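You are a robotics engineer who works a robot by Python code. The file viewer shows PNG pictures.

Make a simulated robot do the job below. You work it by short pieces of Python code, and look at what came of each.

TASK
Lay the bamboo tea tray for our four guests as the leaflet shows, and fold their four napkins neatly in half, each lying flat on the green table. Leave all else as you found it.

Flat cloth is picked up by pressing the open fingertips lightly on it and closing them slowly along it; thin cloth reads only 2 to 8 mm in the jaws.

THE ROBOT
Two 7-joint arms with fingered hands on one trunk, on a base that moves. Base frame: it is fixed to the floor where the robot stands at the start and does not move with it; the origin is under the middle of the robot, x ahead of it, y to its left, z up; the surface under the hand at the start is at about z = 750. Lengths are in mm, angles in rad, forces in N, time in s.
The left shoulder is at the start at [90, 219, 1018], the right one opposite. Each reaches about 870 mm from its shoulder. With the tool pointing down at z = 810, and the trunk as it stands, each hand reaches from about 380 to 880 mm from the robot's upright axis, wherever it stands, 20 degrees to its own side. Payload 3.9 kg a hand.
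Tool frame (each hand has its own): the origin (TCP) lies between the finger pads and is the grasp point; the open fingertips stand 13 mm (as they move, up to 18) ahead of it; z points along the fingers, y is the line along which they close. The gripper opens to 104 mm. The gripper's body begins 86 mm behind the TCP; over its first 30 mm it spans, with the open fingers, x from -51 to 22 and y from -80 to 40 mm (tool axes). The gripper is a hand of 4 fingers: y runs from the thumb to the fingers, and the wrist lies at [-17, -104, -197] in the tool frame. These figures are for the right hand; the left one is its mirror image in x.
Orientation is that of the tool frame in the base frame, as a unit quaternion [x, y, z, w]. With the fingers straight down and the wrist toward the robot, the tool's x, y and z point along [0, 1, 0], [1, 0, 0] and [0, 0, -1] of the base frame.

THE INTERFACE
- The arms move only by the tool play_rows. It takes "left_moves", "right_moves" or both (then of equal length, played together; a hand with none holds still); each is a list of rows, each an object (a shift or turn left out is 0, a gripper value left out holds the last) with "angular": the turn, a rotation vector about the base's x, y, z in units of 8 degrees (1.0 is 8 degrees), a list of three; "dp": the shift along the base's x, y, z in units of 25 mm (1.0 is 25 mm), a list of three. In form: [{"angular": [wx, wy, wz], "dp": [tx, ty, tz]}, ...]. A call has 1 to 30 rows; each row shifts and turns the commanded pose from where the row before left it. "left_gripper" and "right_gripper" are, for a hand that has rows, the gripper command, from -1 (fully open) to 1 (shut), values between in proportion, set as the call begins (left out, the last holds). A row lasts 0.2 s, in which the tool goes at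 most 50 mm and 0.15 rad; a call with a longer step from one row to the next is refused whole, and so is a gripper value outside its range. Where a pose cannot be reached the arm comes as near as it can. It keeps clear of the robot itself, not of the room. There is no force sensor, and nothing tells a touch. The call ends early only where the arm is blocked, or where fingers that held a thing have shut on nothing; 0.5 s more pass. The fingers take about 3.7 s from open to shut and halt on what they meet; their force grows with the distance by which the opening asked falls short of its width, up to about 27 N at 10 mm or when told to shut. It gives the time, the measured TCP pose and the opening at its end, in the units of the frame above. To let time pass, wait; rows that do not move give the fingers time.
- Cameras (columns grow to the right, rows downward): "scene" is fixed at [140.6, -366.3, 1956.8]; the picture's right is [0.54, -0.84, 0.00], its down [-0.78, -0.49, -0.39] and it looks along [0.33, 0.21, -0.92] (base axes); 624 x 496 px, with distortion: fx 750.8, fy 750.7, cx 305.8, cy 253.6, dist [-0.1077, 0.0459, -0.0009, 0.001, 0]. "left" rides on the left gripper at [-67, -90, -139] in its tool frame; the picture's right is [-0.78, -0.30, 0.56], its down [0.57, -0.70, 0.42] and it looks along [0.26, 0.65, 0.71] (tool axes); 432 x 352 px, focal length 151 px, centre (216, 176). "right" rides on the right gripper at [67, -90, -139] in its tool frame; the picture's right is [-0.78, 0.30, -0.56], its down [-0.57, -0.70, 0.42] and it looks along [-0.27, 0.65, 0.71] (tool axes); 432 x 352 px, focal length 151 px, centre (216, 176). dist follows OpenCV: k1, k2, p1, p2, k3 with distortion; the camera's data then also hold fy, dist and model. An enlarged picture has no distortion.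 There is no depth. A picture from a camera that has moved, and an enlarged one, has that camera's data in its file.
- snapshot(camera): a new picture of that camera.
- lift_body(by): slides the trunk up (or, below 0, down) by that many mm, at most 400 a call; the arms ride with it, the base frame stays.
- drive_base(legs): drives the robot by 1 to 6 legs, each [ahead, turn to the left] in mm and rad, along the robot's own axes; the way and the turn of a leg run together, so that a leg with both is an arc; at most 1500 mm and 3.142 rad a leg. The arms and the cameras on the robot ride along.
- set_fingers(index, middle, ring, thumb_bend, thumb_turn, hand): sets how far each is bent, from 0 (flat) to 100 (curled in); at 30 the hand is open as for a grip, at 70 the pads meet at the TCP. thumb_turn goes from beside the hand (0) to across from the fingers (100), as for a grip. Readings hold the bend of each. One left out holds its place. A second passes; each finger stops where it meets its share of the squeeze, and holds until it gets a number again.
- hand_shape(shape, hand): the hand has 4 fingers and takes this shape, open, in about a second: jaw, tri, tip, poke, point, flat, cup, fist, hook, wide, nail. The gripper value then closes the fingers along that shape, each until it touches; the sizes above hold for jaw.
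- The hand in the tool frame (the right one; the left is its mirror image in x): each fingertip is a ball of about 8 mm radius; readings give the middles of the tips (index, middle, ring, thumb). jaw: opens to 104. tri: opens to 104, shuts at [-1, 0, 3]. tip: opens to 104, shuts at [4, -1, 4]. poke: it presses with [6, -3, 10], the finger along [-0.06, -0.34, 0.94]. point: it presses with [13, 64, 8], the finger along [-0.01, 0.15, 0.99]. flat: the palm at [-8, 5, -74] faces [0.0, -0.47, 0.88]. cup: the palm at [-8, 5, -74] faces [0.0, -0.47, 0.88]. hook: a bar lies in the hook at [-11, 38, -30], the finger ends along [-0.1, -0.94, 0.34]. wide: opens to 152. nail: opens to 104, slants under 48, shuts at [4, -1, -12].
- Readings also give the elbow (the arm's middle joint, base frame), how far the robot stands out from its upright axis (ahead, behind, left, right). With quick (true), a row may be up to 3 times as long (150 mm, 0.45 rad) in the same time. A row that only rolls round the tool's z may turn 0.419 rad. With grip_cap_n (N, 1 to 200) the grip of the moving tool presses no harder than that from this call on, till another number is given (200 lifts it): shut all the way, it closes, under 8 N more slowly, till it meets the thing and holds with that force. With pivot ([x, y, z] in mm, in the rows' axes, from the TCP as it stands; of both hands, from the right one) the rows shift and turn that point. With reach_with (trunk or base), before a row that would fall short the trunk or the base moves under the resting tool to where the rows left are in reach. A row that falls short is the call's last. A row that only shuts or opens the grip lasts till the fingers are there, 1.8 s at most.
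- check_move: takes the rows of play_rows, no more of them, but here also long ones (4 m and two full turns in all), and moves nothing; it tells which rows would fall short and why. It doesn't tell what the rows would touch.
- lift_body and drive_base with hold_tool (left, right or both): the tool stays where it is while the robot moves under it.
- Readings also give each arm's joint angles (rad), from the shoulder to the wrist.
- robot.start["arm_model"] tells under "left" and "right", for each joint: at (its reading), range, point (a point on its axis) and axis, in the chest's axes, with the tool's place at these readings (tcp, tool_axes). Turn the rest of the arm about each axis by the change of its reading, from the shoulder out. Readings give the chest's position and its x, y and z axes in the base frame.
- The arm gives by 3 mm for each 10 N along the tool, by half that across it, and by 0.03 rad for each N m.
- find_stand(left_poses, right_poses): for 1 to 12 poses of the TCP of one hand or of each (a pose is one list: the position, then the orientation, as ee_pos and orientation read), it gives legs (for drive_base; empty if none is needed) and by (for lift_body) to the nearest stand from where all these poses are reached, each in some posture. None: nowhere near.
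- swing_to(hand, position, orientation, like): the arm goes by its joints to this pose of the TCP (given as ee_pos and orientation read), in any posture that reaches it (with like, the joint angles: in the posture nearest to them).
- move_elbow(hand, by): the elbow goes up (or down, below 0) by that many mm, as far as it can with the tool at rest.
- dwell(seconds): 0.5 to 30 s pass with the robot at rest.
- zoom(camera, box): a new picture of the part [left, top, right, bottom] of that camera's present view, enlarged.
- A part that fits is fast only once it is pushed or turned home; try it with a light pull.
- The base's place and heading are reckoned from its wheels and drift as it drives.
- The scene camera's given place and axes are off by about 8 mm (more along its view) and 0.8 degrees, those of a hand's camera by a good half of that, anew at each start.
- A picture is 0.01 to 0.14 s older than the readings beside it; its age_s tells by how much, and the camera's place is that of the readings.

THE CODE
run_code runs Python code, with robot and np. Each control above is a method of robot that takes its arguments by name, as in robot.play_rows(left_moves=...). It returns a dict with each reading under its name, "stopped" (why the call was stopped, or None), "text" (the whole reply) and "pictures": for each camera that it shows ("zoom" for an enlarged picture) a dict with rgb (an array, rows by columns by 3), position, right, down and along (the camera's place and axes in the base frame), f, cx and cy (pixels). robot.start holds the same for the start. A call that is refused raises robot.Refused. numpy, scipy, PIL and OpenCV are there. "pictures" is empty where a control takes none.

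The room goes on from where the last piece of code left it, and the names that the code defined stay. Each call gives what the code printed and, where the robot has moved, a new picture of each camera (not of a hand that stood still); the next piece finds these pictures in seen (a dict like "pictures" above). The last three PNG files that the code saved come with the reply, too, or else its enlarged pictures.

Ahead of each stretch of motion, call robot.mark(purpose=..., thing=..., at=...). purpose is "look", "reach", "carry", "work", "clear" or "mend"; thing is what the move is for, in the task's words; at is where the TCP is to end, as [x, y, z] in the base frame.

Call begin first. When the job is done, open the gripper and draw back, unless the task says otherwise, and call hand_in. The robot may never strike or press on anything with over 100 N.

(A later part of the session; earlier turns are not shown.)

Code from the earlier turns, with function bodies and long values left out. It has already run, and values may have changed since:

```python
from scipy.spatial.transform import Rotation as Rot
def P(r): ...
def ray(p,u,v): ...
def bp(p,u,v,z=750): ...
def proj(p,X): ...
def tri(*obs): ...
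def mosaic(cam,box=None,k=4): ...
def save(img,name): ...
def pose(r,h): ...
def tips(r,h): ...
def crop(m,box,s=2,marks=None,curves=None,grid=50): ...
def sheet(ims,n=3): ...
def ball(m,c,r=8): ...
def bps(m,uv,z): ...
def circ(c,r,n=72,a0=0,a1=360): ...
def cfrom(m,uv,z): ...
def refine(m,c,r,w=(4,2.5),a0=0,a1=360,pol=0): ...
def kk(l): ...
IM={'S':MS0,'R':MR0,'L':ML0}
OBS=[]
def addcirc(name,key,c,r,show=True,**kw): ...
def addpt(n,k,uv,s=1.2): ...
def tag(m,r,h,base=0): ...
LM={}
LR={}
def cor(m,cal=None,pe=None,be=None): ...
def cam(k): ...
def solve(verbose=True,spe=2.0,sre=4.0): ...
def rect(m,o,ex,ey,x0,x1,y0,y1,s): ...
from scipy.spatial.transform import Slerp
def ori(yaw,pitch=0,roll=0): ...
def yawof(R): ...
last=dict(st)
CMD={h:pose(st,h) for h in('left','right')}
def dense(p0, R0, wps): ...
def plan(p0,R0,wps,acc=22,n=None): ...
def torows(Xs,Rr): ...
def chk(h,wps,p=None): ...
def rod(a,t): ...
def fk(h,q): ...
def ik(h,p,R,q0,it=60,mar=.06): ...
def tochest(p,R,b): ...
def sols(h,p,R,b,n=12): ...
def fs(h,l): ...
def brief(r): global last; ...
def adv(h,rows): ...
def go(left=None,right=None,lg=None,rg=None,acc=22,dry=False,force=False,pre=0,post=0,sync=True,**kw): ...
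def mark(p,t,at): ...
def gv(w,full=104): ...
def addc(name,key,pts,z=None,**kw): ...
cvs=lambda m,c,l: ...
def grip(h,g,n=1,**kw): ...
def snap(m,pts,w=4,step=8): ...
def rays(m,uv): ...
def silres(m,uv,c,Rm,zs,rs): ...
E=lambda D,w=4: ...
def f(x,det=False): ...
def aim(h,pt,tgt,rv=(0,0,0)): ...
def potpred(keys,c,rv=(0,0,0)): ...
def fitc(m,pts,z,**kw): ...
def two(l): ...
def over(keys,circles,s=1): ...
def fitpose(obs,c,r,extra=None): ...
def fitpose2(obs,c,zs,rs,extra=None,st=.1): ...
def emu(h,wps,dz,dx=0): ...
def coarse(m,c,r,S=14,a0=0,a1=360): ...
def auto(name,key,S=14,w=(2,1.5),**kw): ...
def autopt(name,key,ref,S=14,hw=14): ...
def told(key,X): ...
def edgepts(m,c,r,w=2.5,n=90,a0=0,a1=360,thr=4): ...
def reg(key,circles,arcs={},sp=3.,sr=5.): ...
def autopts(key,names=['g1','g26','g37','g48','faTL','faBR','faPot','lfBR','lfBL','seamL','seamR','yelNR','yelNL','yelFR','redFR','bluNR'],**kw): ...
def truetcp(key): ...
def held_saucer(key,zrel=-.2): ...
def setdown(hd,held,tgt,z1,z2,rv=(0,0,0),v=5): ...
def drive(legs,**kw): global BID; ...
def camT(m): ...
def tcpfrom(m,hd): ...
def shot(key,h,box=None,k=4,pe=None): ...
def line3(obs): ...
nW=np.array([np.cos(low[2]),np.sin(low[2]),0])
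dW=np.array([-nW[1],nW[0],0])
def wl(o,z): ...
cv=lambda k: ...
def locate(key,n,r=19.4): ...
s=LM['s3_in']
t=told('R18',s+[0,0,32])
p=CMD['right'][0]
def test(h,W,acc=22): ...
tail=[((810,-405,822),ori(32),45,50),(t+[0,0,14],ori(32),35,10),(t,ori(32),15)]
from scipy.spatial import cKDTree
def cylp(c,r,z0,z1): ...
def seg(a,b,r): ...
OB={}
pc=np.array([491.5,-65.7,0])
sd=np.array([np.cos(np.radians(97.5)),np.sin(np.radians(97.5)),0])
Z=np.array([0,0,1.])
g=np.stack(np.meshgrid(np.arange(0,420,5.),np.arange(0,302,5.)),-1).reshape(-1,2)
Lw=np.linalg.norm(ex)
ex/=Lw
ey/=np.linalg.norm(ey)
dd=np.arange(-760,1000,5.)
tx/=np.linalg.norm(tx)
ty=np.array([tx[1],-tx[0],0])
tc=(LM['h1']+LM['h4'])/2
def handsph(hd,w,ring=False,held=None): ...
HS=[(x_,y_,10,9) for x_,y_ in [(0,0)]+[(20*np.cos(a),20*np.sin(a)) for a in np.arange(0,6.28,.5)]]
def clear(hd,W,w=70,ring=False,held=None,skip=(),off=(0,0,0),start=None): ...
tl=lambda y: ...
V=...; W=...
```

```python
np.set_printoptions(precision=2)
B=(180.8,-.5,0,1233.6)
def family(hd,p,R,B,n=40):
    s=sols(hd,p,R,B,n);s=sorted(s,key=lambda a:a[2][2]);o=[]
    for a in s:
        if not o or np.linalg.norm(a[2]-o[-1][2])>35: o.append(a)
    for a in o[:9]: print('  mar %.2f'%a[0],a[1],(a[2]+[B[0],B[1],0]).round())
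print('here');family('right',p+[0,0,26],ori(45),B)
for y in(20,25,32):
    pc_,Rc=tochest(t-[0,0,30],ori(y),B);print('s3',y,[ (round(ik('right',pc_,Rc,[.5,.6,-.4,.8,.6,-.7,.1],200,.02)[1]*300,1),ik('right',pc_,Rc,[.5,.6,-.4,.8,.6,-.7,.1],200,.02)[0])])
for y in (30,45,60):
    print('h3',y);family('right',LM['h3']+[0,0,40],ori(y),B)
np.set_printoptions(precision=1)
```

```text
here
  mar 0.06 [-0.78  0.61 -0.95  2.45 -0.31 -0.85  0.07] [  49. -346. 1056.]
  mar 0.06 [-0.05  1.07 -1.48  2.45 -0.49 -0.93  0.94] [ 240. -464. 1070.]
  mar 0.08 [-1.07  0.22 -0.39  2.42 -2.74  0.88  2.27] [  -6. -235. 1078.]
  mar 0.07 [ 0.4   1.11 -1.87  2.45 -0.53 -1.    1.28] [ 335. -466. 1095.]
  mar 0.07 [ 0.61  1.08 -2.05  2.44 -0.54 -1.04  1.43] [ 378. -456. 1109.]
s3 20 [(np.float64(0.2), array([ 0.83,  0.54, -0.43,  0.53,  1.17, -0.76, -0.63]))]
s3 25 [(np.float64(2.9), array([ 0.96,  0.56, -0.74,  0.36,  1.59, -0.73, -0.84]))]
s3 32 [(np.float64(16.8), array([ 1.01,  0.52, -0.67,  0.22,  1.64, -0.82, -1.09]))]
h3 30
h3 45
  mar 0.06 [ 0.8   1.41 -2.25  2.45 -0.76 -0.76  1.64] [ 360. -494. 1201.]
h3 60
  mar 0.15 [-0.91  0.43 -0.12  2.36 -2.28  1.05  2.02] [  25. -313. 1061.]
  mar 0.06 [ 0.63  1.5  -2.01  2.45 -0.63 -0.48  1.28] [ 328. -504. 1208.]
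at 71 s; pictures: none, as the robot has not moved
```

```python
def emu2(hd,wps):
    """wps: (world pos, R, dx, dz) relative to the present stand"""
    p0,R0=CMD[hd];X=[p0]+[np.array(w[0],float)-[w[2],0,w[3]] for w in wps]
    r=robot.check_move(**{hd+'_moves':torows(np.array(X),[R0]+[w[1] for w in wps])});return r['text'].split('\n')[0][:190]
def track(hd,wps,q0,B0):
    q=np.array(q0);p0,R0=CMD[hd];prev=tochest(p0,R0,B0);out=[]
    for w in wps:
        cur=tochest(np.array(w[0],float)-[w[2],0,w[3]],w[1],B0);sl=Slerp([0,1],Rot.concatenate([prev[1],cur[1]]));em=0
        for a in np.linspace(0,1,9)[1:]:
            q,e,pts=ik(hd,prev[0]*(1-a)+cur[0]*a,sl(a),q,40,.04);em=max(em,e*300)
        out.append((round(em,1),q.round(2).tolist()));prev=cur
    return out
h3,h4=LM['h3'],LM['h4']
for dz,dx in((80,110),(100,120),(110,130),(120,130)):
    seq=[((380,-130,830),ori(45),0,dz),((435,-235,830),ori(40),0,dz),((620,-370,826),ori(32),0,dz),((860,-400,820),ori(32),dx,dz),((900,-378,772),ori(32),dx,dz),((900,-378,825),ori(32),dx,dz),((620,-370,826),ori(32),dx,dz),((435,-235,818),ori(45),dx,dz),((h3[0],h3[1],812),ori(45),dx,dz),((h3[0],h3[1],783),ori(45),dx,dz),((h3[0],h3[1],812),ori(45),dx,dz),((435,-235,818),ori(45),dx,dz),((620,-370,826),ori(20),dx,dz),((930,-392,800),ori(10),dx,dz),((930,-392,772),ori(10),dx,dz),((930,-392,825),ori(10),dx,dz),((620,-370,826),ori(32),dx,dz),((h4[0],h4[1],815),ori(45),dx,dz),((h4[0],h4[1],783),ori(45),dx,dz)]
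    print(dz,dx,emu2('right',seq))
    if dz==100:
        for a in track('right',seq,last['right_joint angles'],B): print('   ',a)
```

```text
80 110 every row is in reach
100 120 every row is in reach
    (np.float64(0.0), [0.26, 1.29, -1.76, 2.18, -0.81, -0.62, 1.54])
    (np.float64(0.2), [0.2, 1.53, -1.51, 2.05, -1.13, -0.3, 2.04])
    (np.float64(39.4), [0.91, 1.44, -1.91, 1.61, -1.58, -0.12, 2.96])
    (np.float64(49.4), [0.4, 1.03, -0.91, 0.96, -0.94, 0.54, 1.85])
    (np.float64(0.1), [0.54, 0.73, -0.92, 0.53, -0.88, 0.6, 1.65])
    (np.float64(0.3), [0.53, 0.94, -0.97, 0.82, -0.97, 0.57, 1.89])
    (np.float64(0.1), [-0.54, 1.32, -0.47, 1.75, -0.84, 0.19, 1.64])
    (np.float64(0.1), [-1.02, 1.08, -0.44, 2.03, -1.12, 0.07, 1.29])
    (np.float64(0.2), [-0.8, 1.05, -0.95, 2.08, -1.1, -0.32, 1.18])
    (np.float64(0.2), [-0.79, 0.96, -0.92, 1.96, -1.16, -0.26, 1.22])
    (np.float64(0.1), [-0.8, 1.05, -0.95, 2.08, -1.1, -0.32, 1.18])
    (np.float64(0.2), [-1.03, 1.07, -0.43, 2.03, -1.16, 0.09, 1.33])
    (np.float64(0.1), [-0.55, 1.36, -0.53, 1.82, -0.78, -0.03, 1.77])
    (np.float64(0.3), [0.79, 0.94, -1.64, 0.84, -0.25, 0.16, 1.94])
    (np.float64(0.2), [0.72, 0.82, -1.56, 0.66, -0.22, 0.2, 1.84])
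    (np.float64(0.3), [0.86, 1.03, -1.72, 0.95, -0.28, 0.13, 2.02])
    (np.float64(0.3), [-0.51, 1.37, -0.55, 1.79, -0.59, 0.12, 1.42])
    (np.float64(0.1), [-1.08, 1.0, -0.53, 2.06, -1.0, -0.0, 1.04])
    (np.float64(0.1), [-1.01, 0.9, -0.55, 1.94, -1.01, 0.05, 1.01])
110 130 every row is in reach
120 130 every row is in reach
at 71 s; pictures: scene
```

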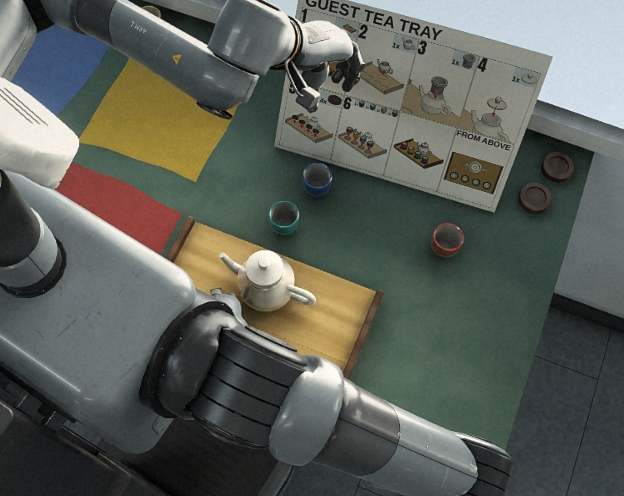

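```python
def lift(by,**kw):
    r=robot.lift_body(by=by,**kw)
    for h in CMD:
        if kw.get('hold_tool') not in(h,'both'): CMD[h]=(CMD[h][0]+[0,0,by],CMD[h][1])
    brief(r);return r
mark('clear','saucer',(377,-47,863))
lift(80)
shot('R23','right',pe='R21');autopts('R23');reg('R23',['h3','h4','sa1']);LM['sa2']=LM['h2']+[0,0,9.6];LR['sa2']=19.4;LM['sa2']=locate('R23','sa2')
W=[((380,-130,845),ori(40),45,40),((435,-235,835),ori(30),45,70),((620,-370,828),ori(25),45,80),((760,-395,815),ori(30),45)]
print(test('right',W),clear('right',W,68))
```

```text
t=72.8 stopped=None
 left [ 670.7  -65.1 1186.6] yaw -14.9 err [-1.9  0.6  0.1] rot [ 0. -1.  0.] gap 40.6 bend [ 55.  55.  95.  54. 100.] elbow [ 540.  320. 1292.] q [1.28, 0.7, -1.08, 2.19, 0.87, -1.61, 1.39]
 right [377.  -47.3 863.2] yaw 44.9 err [-0.9  0.1  0.9] rot [-2.  0. -2.] gap 68.8 bend [44. 44. 95. 43. 99.] elbow [ 324. -461. 1161.] q [0.34, 1.07, -1.83, 2.36, -0.56, -0.97, 1.27] 
 base [183.3, -3.3, -0.004] chest [181.1, -0.6, 1314.0]
g1 [-0.5  0.4] 0.96; seamL [0.1 0.1] 0.98; seamR [ 0.7 -1.1] 0.92; yelNR [0.8 0.5] 0.93; yelFR [0.3 0.5] 0.89; 
h3 [1 0] 64; h4 [ 1 -1] 64; sa1 [0 0] 90; 
PE R23 [ 0.4 -0.6  1.4  1.3 -4.2  4.6] {'h3': 0.12, 'h4': 0.13, 'sa1': 0.1} {'g1': array([-0.4, -0.9]), 'seamL': array([-0.4, -0.4]), 'seamR': array([0.2, 1.2]), 'yelNR': array([-1.2, -0.6]), 'yelFR': array([-0.8, -0.6])}
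sa2 [378.  -47.6 780.4] 19.32 0.05
15 every row is in reach {'pot': (29, 6, [379.0, -97.0, 852.0])}
at 73 s; pictures: scene, right, left, 884_zoom.png, 885_zoom.png, 886_zoom.png
```

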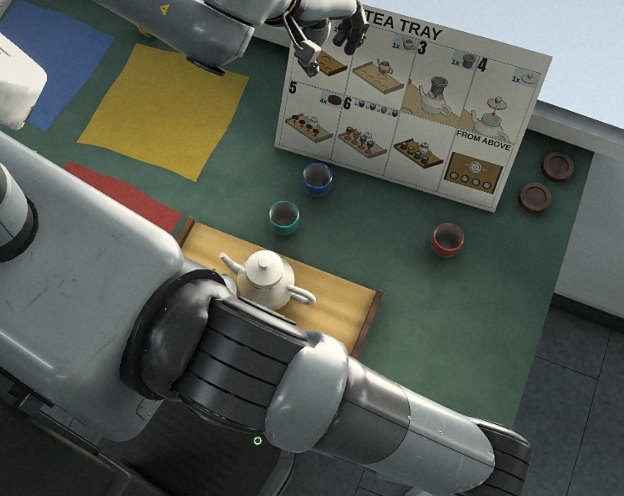

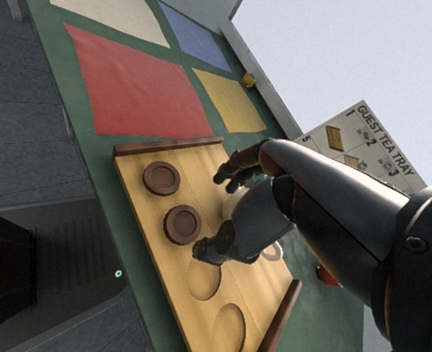

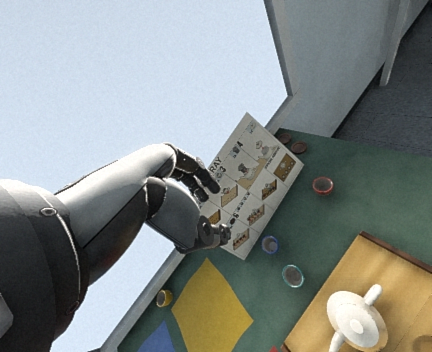

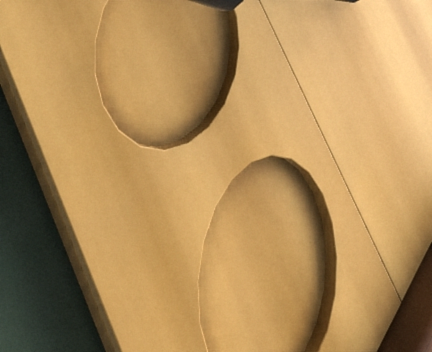

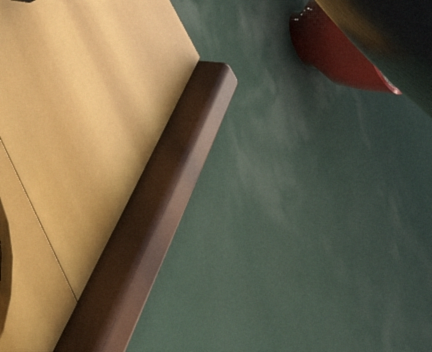

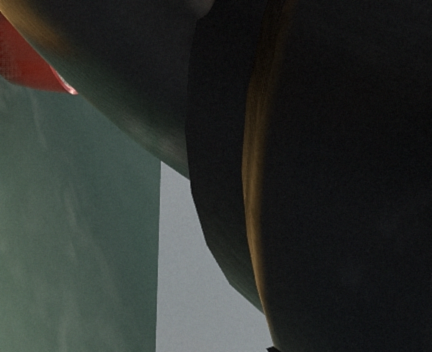

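```python
mark('reach','saucer',(899,-378,772))
go(right=W,rg=gv(68))
r=drive([[110,0]])
shot('R24','right',pe='R18');autopts('R24',S=24);reg('R24',['s3_in','s4_in'],sp=5);s=locate('R24','s3_in')
save(IM['R24'],'a')
```

```text
15 rows
t=76.4 stopped=None
 left [ 670.1  -65.3 1187.5] yaw -14.9 err [-2.5  0.4  1. ] rot [-0. -4.  0.] gap 40.6 bend [ 55.  55.  95.  54. 100.] elbow [ 541.  320. 1291.] q [1.28, 0.69, -1.07, 2.19, 0.87, -1.61, 1.39]
 right [ 758.2 -394.6  815.6] yaw 29.9 err [-1.8  0.4  0.6] rot [ 5.  1. -2.] gap 68.8 bend [44. 44. 95. 43. 99.] elbow [ 373. -449. 1173.] q [0.43, 1.02, -0.89, 0.95, -1.03, 0.55, 1.97] 
 base [183.3, -3.3, -0.004] chest [180.5, -0.6, 1313.1]
t=77.7 stopped=None
 left [ 777.4  -65.4 1189.2] yaw -14.9 err [-1.3 -5.   2.7] rot [-2. -5.  0.] gap 40.6 bend [ 55.  55.  95.  54. 100.] elbow [ 651.  320. 1292.] q [1.28, 0.69, -1.07, 2.19, 0.87, -1.61, 1.39]
 right [ 866.8 -394.3  818.1] yaw 29.9 err [ 0.7 -4.6  3.1] rot [ 5. -3. -2.] gap 68.8 bend [44. 44. 95. 43. 99.] elbow [ 484. -450. 1173.] q [0.43, 1.02, -0.89, 0.95, -1.03, 0.55, 1.97] 
 base [289.4, 2.0, -0.004] chest [287.1, -0.9, 1313.2]
g48 [-6.1  5.3] 0.91; faTL [-6.6  1.4] 0.98; faBR [-7.7  0.5] 0.98; faPot [-7.5  0.8] 0.91; lfBR [-5.7  2.2] 0.94; 
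s3_in [-7  0] 73; s4_in [-6  1] 44; 
PE R24 [-0.9  1.3  0.4 -1.2  2.  -0.8] {'s3_in': 0.06, 's4_in': 0.14} {'g48': array([-0.6, -0.7]), 'faTL': array([0.4, 1. ]), 'faBR': array([ 0.8, -0.4]), 'faPot': array([0.8, 0.5]), 'lfBR': array([-1.1, -2.5])}
s3_in [ 897.8 -375.6  768.1] 19.35 0.09
at 78 s; pictures: scene, right, left, a.png
```

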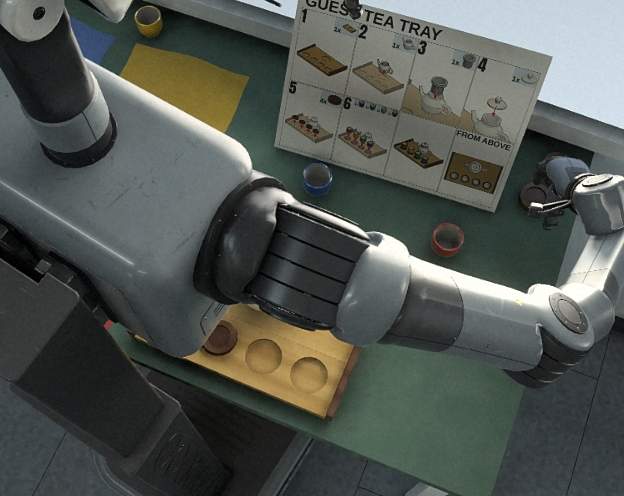

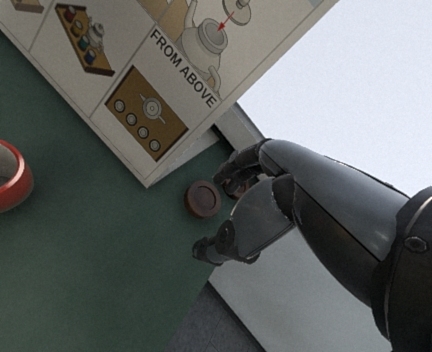

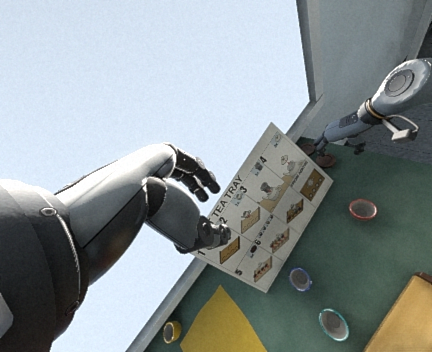

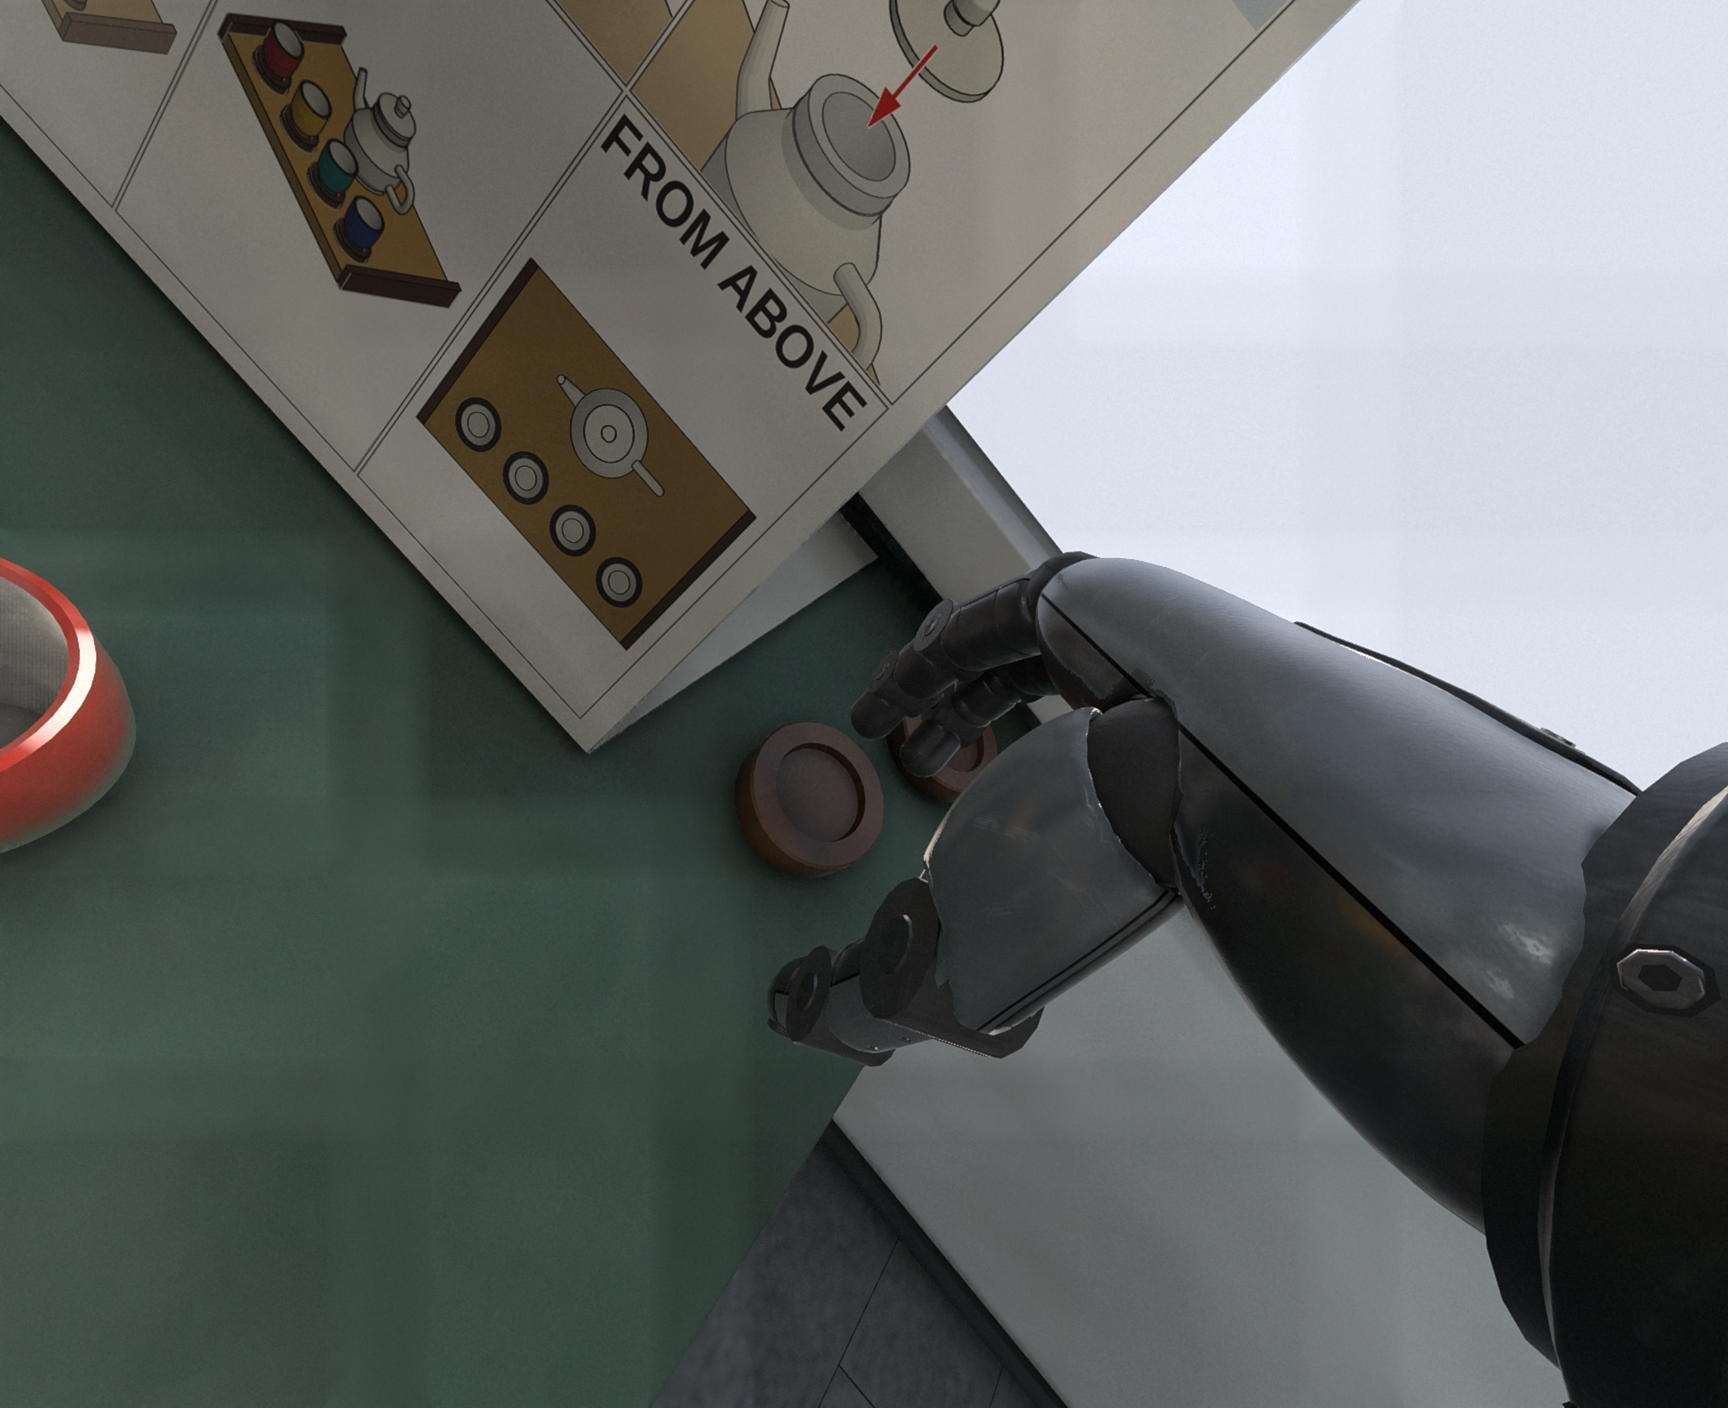

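```python
def resync(hd):
    m=P(robot.snapshot(camera=hd));CMD[hd]=tcpfrom(m,hd);return CMD[hd]
print(resync('right')[0],resync('left')[0])
def approach(hd,t,R,pre,dz=18,v=10,**kw):
    """go to dz above the told pose t by waypoints pre, then correct the remaining error while going down"""
    go(**{hd:pre+[(t+[0,0,dz],R,20)]},**kw)
    e=pose(last,hd)[0]-CMD[hd][0];eR=pose(last,hd)[1]*CMD[hd][1].inv()
    go(**{hd:[(t-e+[0,0,dz*.55],eR.inv()*R,v,2),(t-e,eR.inv()*R,v)]});print('off',pose(last,hd)[0]-t)
t=told('R24',s+[0,0,2.0])+ori(31).apply([1.0,-.8,0]);print(t)
W=[(t+[0,0,18],ori(31),20),(t,ori(31),10)];print(test('right',W),clear('right',W,68,skip=('s3',)))
approach('right',t,ori(31),[],dz=20)
r=grip('right',gv(40),grip_cap_n=12)
shot('R25','right',[150,150,280,270],pe='R24');held_saucer('R25',-2.0)
save(over(['R25'],[(s,19.4),(s,28.5),(LM['s4_in'],19.4)],2),'a')
```

```text
[ 866.5 -394.4  817.9] [ 777.4  -65.6 1189.3]
[ 897.5 -376.4  769.7]
5 every row is in reach {'s4': (8, 5, [898.0, -376.0, 774.0])}
3 rows
t=78.8 stopped=None
 left [ 781.2  -65.6 1187.3] yaw -14.9 err [ 3.8 -0.  -2. ] rot [-1.  4.  0.] gap 40.6 bend [ 55.  55.  95.  54. 100.] elbow [ 652.  319. 1292.] q [1.28, 0.69, -1.07, 2.19, 0.87, -1.61, 1.39]
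 right [ 899.7 -376.   787.6] yaw 30.9 err [ 2.2  0.4 -2.1] rot [-4.  5. -1.] gap 68.8 bend [44. 44. 95. 43. 99.] elbow [ 520. -409. 1150.] q [0.54, 0.84, -0.92, 0.7, -1.01, 0.58, 1.86] 
 base [289.5, 2.0, -0.004] chest [291.7, -0.8, 1313.4]
2 rows
t=79.7 stopped=None
 left [ 781.5  -65.8 1187.2] yaw -14.9 err [ 4.1 -0.2 -2.1] rot [-1.  4.  0.] gap 40.6 bend [ 55.  55.  95.  54. 100.] elbow [ 652.  319. 1291.] q [1.28, 0.69, -1.07, 2.19, 0.87, -1.61, 1.39]
 right [ 898.  -377.   769.3] yaw 30.8 err [ 2.6 -0.2 -2.6] rot [-2.  1. -5.] gap 68.8 bend [44. 44. 95. 43. 99.] elbow [ 523. -396. 1138.] q [0.53, 0.78, -0.89, 0.61, -0.97, 0.59, 1.76] 
 base [289.5, 2.0, -0.004] chest [292.0, -0.9, 1313.4]
off [ 0.5 -0.6 -0.4]
t=81.0 stopped=None
 left [ 781.3  -65.7 1187.3] yaw -14.9 err [ 3.9 -0.1 -2. ] rot [-1.  4.  0.] gap 40.6 bend [ 55.  55.  95.  54. 100.] elbow [ 652.  319. 1291.] q [1.28, 0.69, -1.07, 2.19, 0.87, -1.61, 1.39]
 right [ 897.9 -377.2  769.7] yaw 30.9 err [ 2.5 -0.4 -2.2] rot [-3.  2. -3.] gap 49.0 bend [ 51.  52.  99.  50. 100.] elbow [ 523. -396. 1138.] q [0.53, 0.78, -0.89, 0.61, -0.97, 0.59, 1.77] 
 base [289.5, 2.0, -0.004] chest [291.7, -0.9, 1313.4]
right tips [[10.5, 32.1, 3.8], [-10.0, 30.6, 4.2], [-29.7, -6.7, -60.3], [0.2, -34.8, 2.0]]
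held [ 897.7 -377.2  767.9] 19.45 0.061162677150898404 by radius [ 897.4 -377.2  768.2] tool [-1.7  0.3  2. ]
at 81 s; pictures: scene, right, left, a.png
```

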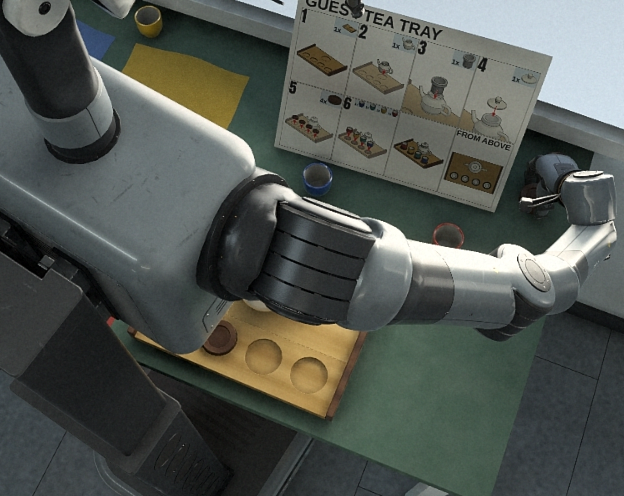

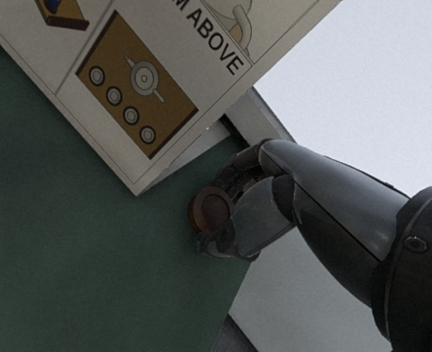

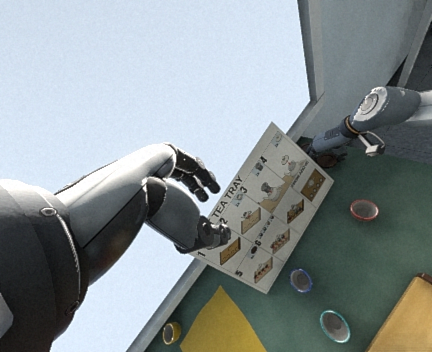

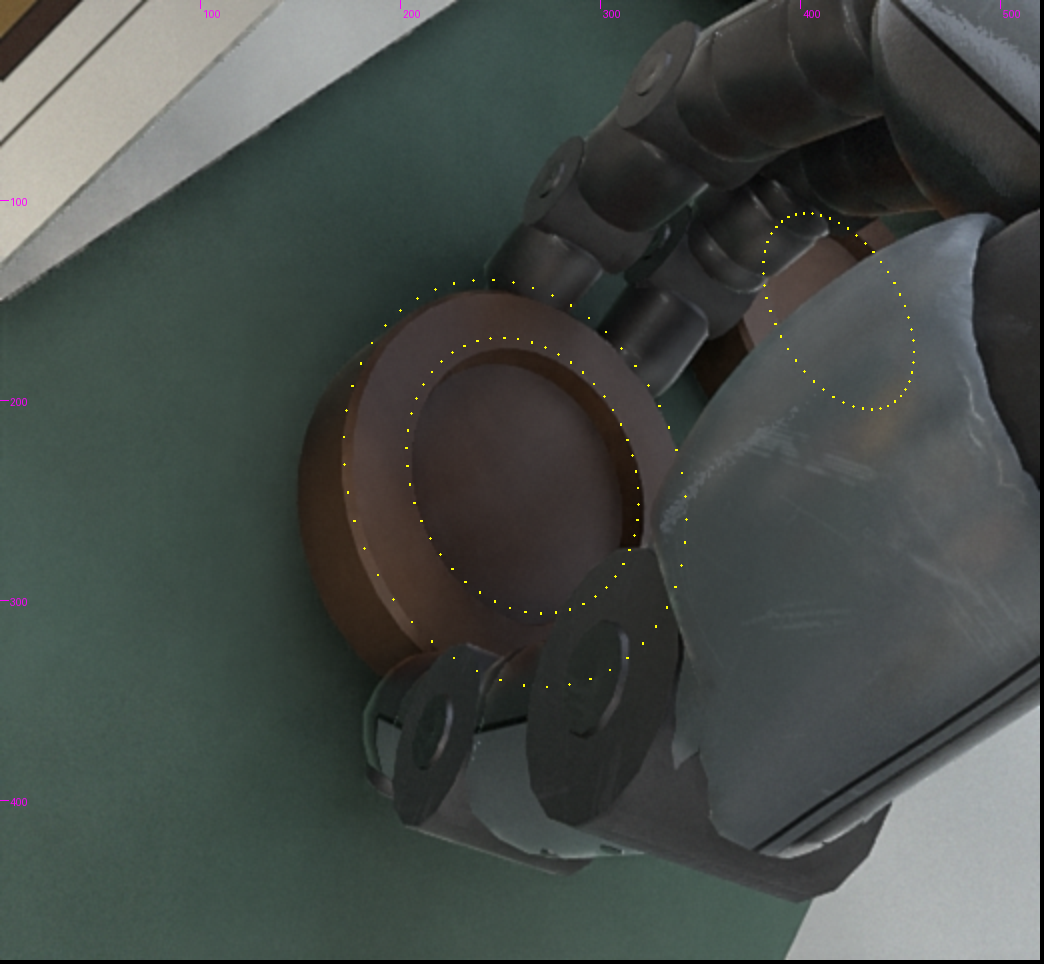

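```python
def cmdfor(hd,X): return np.array(X,float)-(pose(last,hd)[0]-CMD[hd][0])
h=LM['h3'];p=CMD['right'][0];e=cmdfor('right',h)
W=[(p+[-8,-8,52],ori(31),22,30),((800,-400,828),ori(31),45,50),((620,-370,828),ori(35),45,80),((430,-235,822),ori(45),45,50),((e[0],e[1],815),ori(45),35,14),((e[0],e[1],799),ori(45),12)]
print(test('right',W),clear('right',W,50,held=HS,skip=('s3',),off=(2.5,0,-2)))
mark('carry','saucer',(h[0],h[1],784))
go(right=W);print(last['right_fingertips'])
shot('R26','right',pe='R21');autopts('R26',S=20);reg('R26',['h4','sa1','sa2'],sp=5)
save(IM['R26'],'a')
```

```text
20 every row is in reach {'pot': (19, 6, [391.0, -126.0, 798.0]), 'rails': (13, 30, [436.0, -228.0, 819.0]), 's4': (12, 6, [898.0, -377.0, 770.0]), 'sa2': (21, 0, [391.0, -126.0, 798.0])}
20 rows
t=85.5 stopped=None
 left [ 781.   -65.7 1187.4] yaw -14.9 err [ 3.6 -0.1 -1.9] rot [-1.  4.  0.] gap 40.6 bend [ 55.  55.  95.  54. 100.] elbow [ 651.  319. 1292.] q [1.28, 0.69, -1.08, 2.19, 0.87, -1.61, 1.39]
 right [ 390.8 -125.6  796.9] yaw 45.1 err [ 2.7 -0.  -2.1] rot [0. 0. 1.] gap 48.7 bend [ 51.  52. 100.  50. 100.] elbow [ 214. -455. 1206.] q [-0.72, 1.1, -1.02, 2.11, -1.05, -0.38, 1.19] 
 base [289.5, 2.0, -0.004] chest [291.3, -0.9, 1314.1]
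[[10.5, 32.1, 3.8], [-10.0, 30.6, 4.2], [-30.4, -5.0, -62.8], [0.2, -34.8, 2.0]]
g1 [ 0.1 -2. ] 0.98; g26 [ 0.1 -1.5] 0.94; g37 [-0.6 -1.1] 0.89; lfBR [-4.9 -9.8] 0.76; seamL [-0.7  0.6] 0.98; seamR [ 0.2 -1.1] 0.93; yelNR [-0.4 -1.2] 0.89; yelFR [ 0.8 -0.5] 0.86; 
h4 [1 0] 68; sa1 [-2  0] 66; sa2 [-1  0] 80; 
PE R26 [ 0.6 -0.4  1.5  0.3 -3.   2.7] {'h4': 0.11, 'sa1': 0.11, 'sa2': 0.09} {'g1': array([-0.6, -0.3]), 'g26': array([-0.6, -0.1]), 'g37': array([ 0.2, -0.6]), 'lfBR': array([4.8, 8.1]), 'seamL': array([-1.1, -1.2]), 'seamR': array([0.3, 1. ]), 'yelNR': array([-0.7,  0.1]), 'yelFR': array([-1.7, -0.9])}
at 85 s; pictures: scene, right, a.png
```

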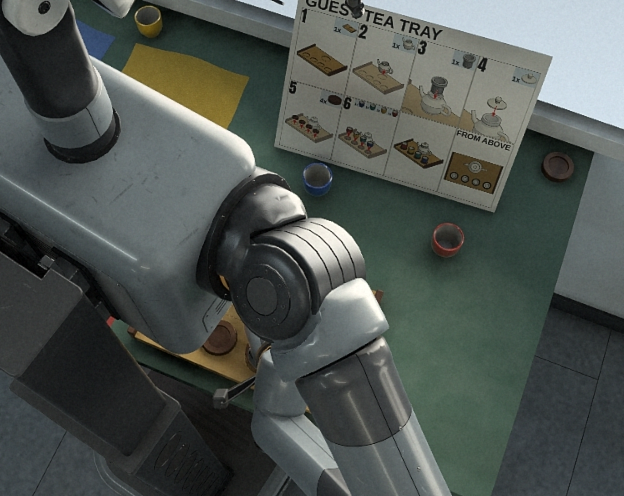

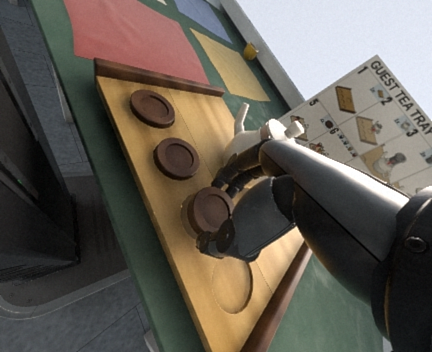

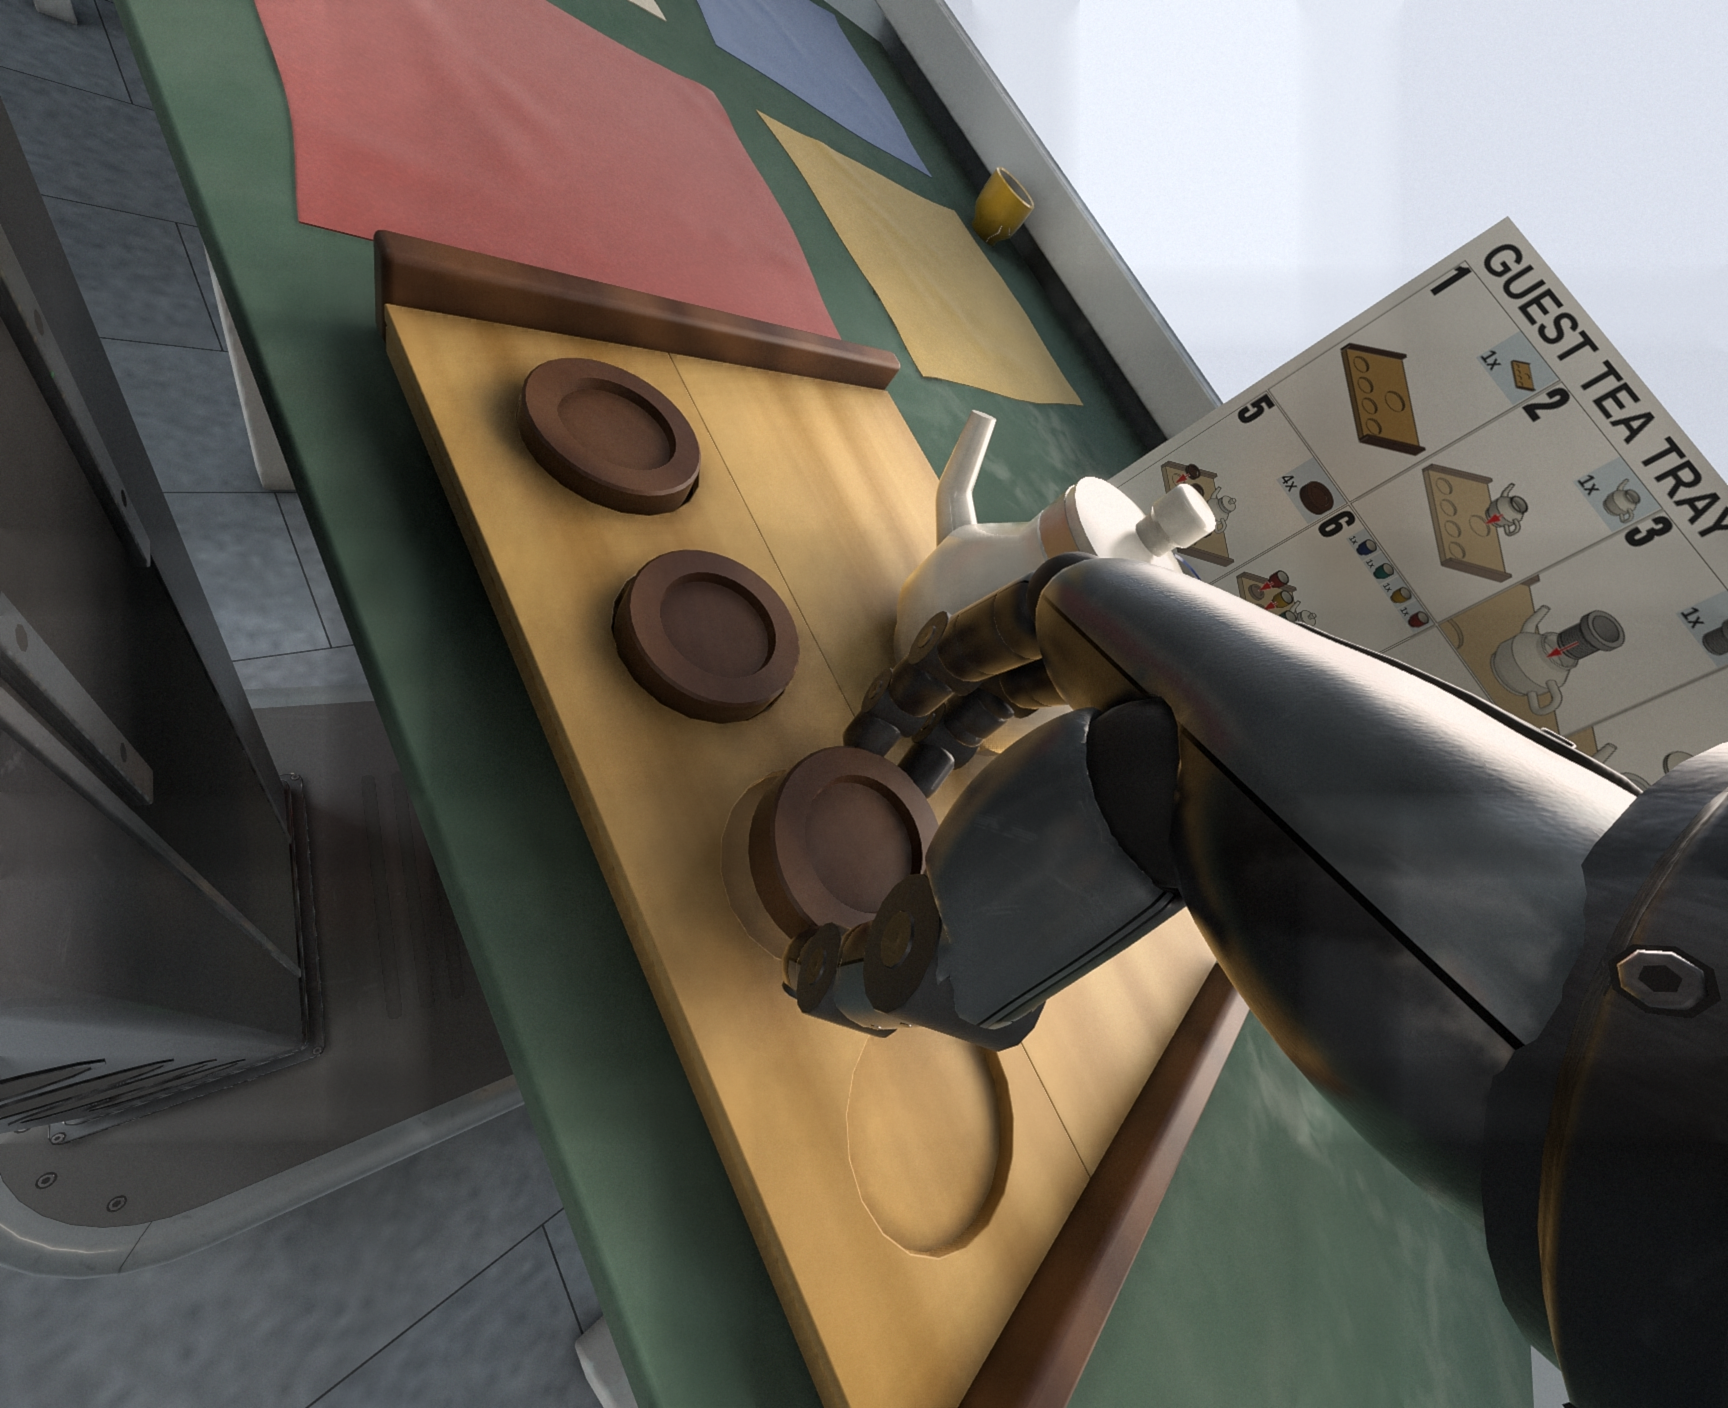

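```python
OBS[:]=[o for o in OBS if not(o['k']=='R26' and o['n']=='lfBR')]
reg('R26',['h4','sa1','sa2'],{'h3':snap(IM['R26'],[(780,772),(748,790),(727,825),(721,865),(733,908),(760,942)],3,5)})
cc,X,ei=held_saucer('R26',-2.0)
x=fitpose2([(cam('R26'),ei)],cc,[0],[19.4],st=.05)
def setdown(hd,held,tgt,z1,z2,rv=(0,0,0),v=5):
    pm=pose(last,hd)[0];CMD[hd]=(pm.copy(),CMD[hd][1]);dR=Rot.from_rotvec(np.radians(rv));R=dR*CMD[hd][1]
    want=np.array([tgt[0],tgt[1],z1])+dR.apply(pm-np.array(held))
    go(**{hd:[(want,R,v)]})
    e=pose(last,hd)[0]-want;print('off at the rim',e)
    p=CMD[hd][0]-e*[.7,.7,1]
    w=[(p+[0,0,z2-z1],R,3)]
    if np.linalg.norm(e[:2])>.7: w=[(p-[0,0,.5],R,3,0.3)]+w
    go(**{hd:w});print('off seated',pose(last,hd)[0]-want-[0,0,z2-z1],last[hd+'_fingertips'])
assert np.linalg.norm(X-cc)<2.5 and np.linalg.norm(x[3:])<.04
held=(cc+x[:3])/2;zt=truetcp('R26')[0][2]-held[2];print(held,h,zt)
setdown('right',held,h,787.5,784.9-zt)
shot('R27','right',[150,150,280,270],pe='R26')
cc,X,ei=held_saucer('R27',-zt)
m=cam('R27');save(crop(m,[100,110,400,400],3,curves=[proj(m,circ(c_,r,60)) for c_,r in((cc,19.4),(h,30.25))]),'a')
```

```text
h4 [1 0] 69; sa1 [0 0] 66; sa2 [0 0] 80; 
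PE R26 [ 0.6 -0.3  1.5 -0.1 -3.   2.5] {'h3': 0.12, 'h4': 0.11, 'sa1': 0.13, 'sa2': 0.1} {'g1': array([-0.4, -0.4]), 'g26': array([-0.5, -0.1]), 'g37': array([ 0.2, -0.5]), 'seamL': array([-1.1, -1.3]), 'seamR': array([0.3, 1.2]), 'yelNR': array([-0.6, -0. ]), 'yelFR': array([-1.6, -1.1])}
held [ 392.4 -127.   796.4] 19.49 0.09053170515448627 by radius [ 391.9 -127.1  797. ] tool [-1.8  0.1  2. ]
pose [ 392.2 -127.   796.6] [-0.4 -0.3] res 0.07430735477112771
[ 392.3 -127.   796.5] [ 390.6 -126.   770.8] 1.8787873082141004
2 rows
t=86.1 stopped=None
 left [ 781.   -65.7 1187.4] yaw -14.9 err [ 3.6 -0.1 -1.9] rot [-1.  4.  0.] gap 40.6 bend [ 55.  55.  95.  54. 100.] elbow [ 651.  319. 1292.] q [1.28, 0.69, -1.08, 2.19, 0.87, -1.61, 1.39]
 right [ 388.7 -124.7  788.1] yaw 45.0 err [-0.4 -0.1  0.2] rot [ 0.  0. -0.] gap 48.7 bend [ 51.  52. 100.  50. 100.] elbow [ 210. -450. 1201.] q [-0.72, 1.07, -1.01, 2.07, -1.07, -0.36, 1.2] 
 base [289.5, 2.0, -0.004] chest [291.3, -0.9, 1314.1]
off at the rim [-0.4 -0.1  0.2]
2 rows
t=86.9 stopped=None
 left [ 781.2  -65.8 1187.3] yaw -14.9 err [ 3.8 -0.2 -2. ] rot [-1.  4.  0.] gap 40.6 bend [ 55.  55.  95.  54. 100.] elbow [ 651.  319. 1292.] q [1.28, 0.69, -1.08, 2.19, 0.87, -1.61, 1.39]
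 right [ 389.  -125.1  783.5] yaw 45.0 err [-0.4 -0.7  0.2] rot [ 1.  2. -0.] gap 48.7 bend [ 51.  52. 100.  50. 100.] elbow [ 209. -448. 1198.] q [-0.72, 1.06, -1.01, 2.05, -1.08, -0.35, 1.21] 
 base [289.5, 2.0, -0.004] chest [291.5, -1.0, 1314.1]
off seated [-0.1 -0.5  0.1] [[10.5, 32.1, 3.8], [-10.0, 30.6, 4.2], [-30.4, -5.0, -62.8], [0.2, -34.8, 2.0]]
held [ 390.7 -126.5  783.2] 19.48 0.08937706743103746 by radius [ 390.2 -126.5  783.7] tool [-1.7  0.   1.9]
at 87 s; pictures: scene, right, a.png
```

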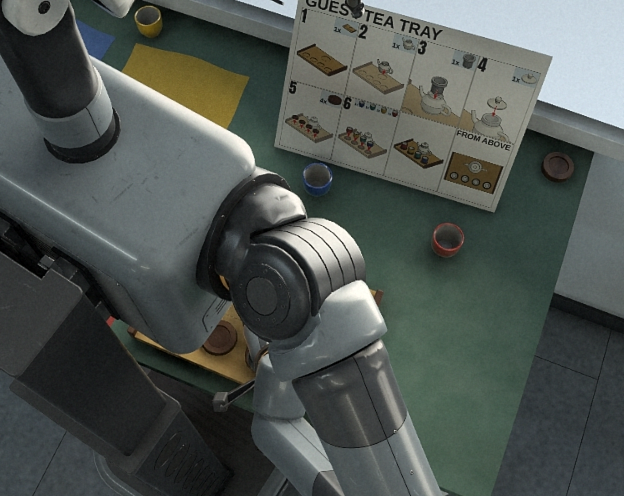

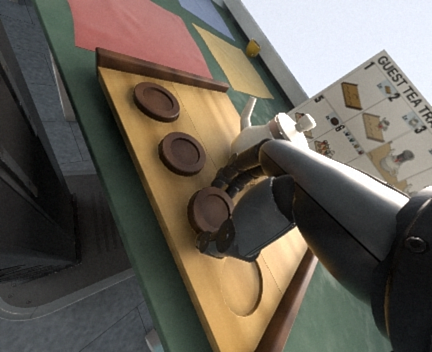

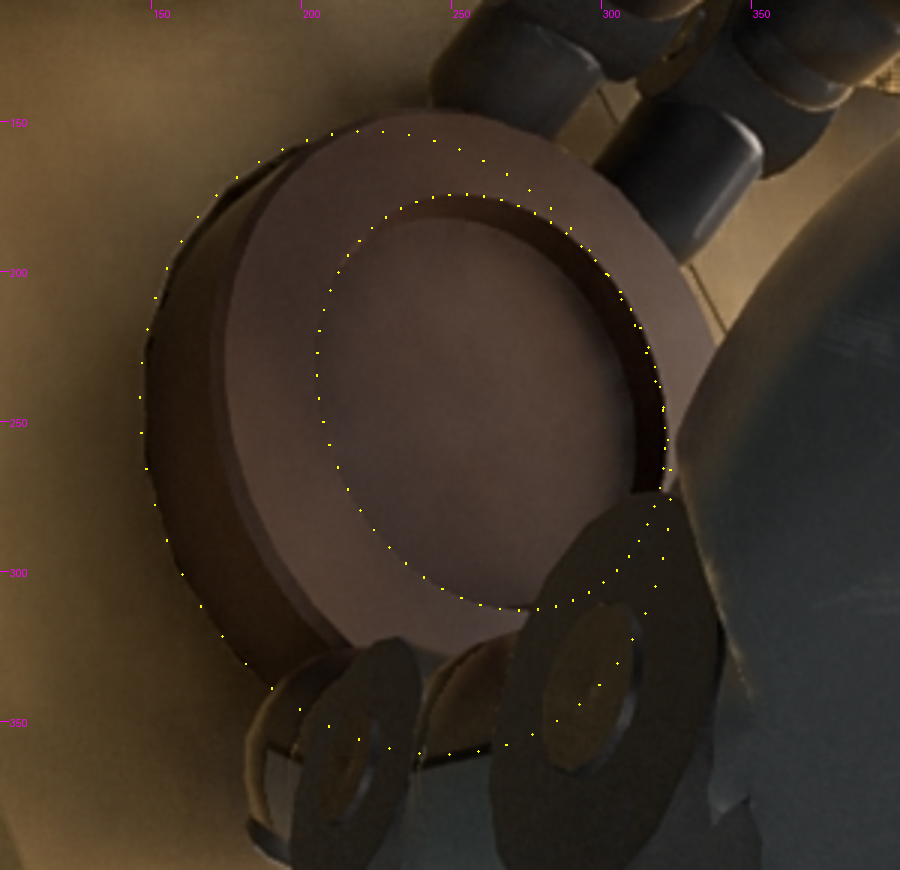

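```python
mark('clear','saucer',(389,-125,815))
r=grip('right',gv(68))
del OB['s3'];OB['sa3']=cylp(LM['h3'],29,772,780.4)
s=LM['s4_in'];Y=10;tipoff=np.array([0.3,41.5,0])
t=told('R24',s+[0,0,32])-ori(Y).apply(tipoff);print(t)
p=CMD['right'][0]
W=[(p+[0,0,36],ori(45),22,16),((430,-235,824),ori(42),45,50),((620,-370,826),ori(25),45,80),((820,-400,822),ori(Y),45,50),(t+[0,0,12],ori(Y),35,10),(t,ori(Y),15)]
print(test('right',W+[(t-[0,0,22],ori(Y),20)]),clear('right',W+[(t-[0,0,22],ori(Y),20)],68,skip=('sa3','s4')))
mark('reach','saucer',t-[0,0,22])
go(right=W)
shot('R28','right',pe='R24');autopts('R28',S=20);reg('R28',['s4_in']);s=locate('R28','s4_in');print(last['right_fingertips'])
save(IM['R28'],'a')
```

```text
t=88.1 stopped=None
 left [ 781.2  -65.8 1187.3] yaw -14.9 err [ 3.8 -0.2 -2. ] rot [-1.  4.  0.] gap 40.6 bend [ 55.  55.  95.  54. 100.] elbow [ 651.  319. 1292.] q [1.28, 0.69, -1.08, 2.19, 0.87, -1.61, 1.39]
 right [ 389.  -125.   783.7] yaw 45.1 err [-0.4 -0.6  0.4] rot [1. 2. 1.] gap 68.1 bend [44. 44. 97. 44. 99.] elbow [ 209. -448. 1198.] q [-0.72, 1.06, -1.01, 2.05, -1.08, -0.35, 1.21] 
 base [289.5, 2.0, -0.004] chest [291.5, -1.0, 1314.1]
right tips [[10.4, 42.3, 4.6], [-10.6, 41.2, 3.8], [-29.7, -7.0, -57.5], [-0.4, -42.4, 2.7]]
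[ 939.7 -393.   799.7]
21 every row is in reach {'pot': (6, 7, [389.0, -124.0, 783.0]), 'sill': (24, 7, [940.0, -393.0, 789.0]), 'rails': (22, 11, [432.0, -225.0, 823.0]), 'sa2': (15, 0, [389.0, -124.0, 786.0])}
20 rows
t=92.7 stopped=None
 left [ 781.   -66.  1187.4] yaw -14.9 err [ 3.6 -0.4 -1.9] rot [-1.  4.  0.] gap 40.6 bend [ 55.  55.  95.  54. 100.] elbow [ 652.  319. 1292.] q [1.28, 0.69, -1.07, 2.19, 0.87, -1.61, 1.39]
 right [ 939.3 -393.6  799.4] yaw 10.1 err [-0.4 -0.6 -0.3] rot [1. 4. 2.] gap 68.6 bend [44. 44. 95. 44. 99.] elbow [ 555. -410. 1190.] q [0.78, 0.91, -1.49, 0.72, -0.63, 0.28, 2.21] 
 base [289.5, 2.0, -0.004] chest [291.2, -1.0, 1313.3]
faBR [-4.7  2.7] 0.99; lfBR [-6.2  3.6] 0.98; 
s4_in [-1  2] 76; 
PE R28 [-0.3  1.4  0.3 -4.6 -2.2 -0.3] {'s4_in': 0.11} {'faBR': array([-0.3, -0.3]), 'lfBR': array([0.7, 0.1])}
s4_in [ 979.7 -384.2  768.1] 19.31 0.09
[[10.4, 42.3, 4.6], [-10.6, 41.2, 3.8], [-30.0, -7.3, -54.4], [-0.4, -42.4, 2.7]]
at 93 s; pictures: scene, right, a.png
```

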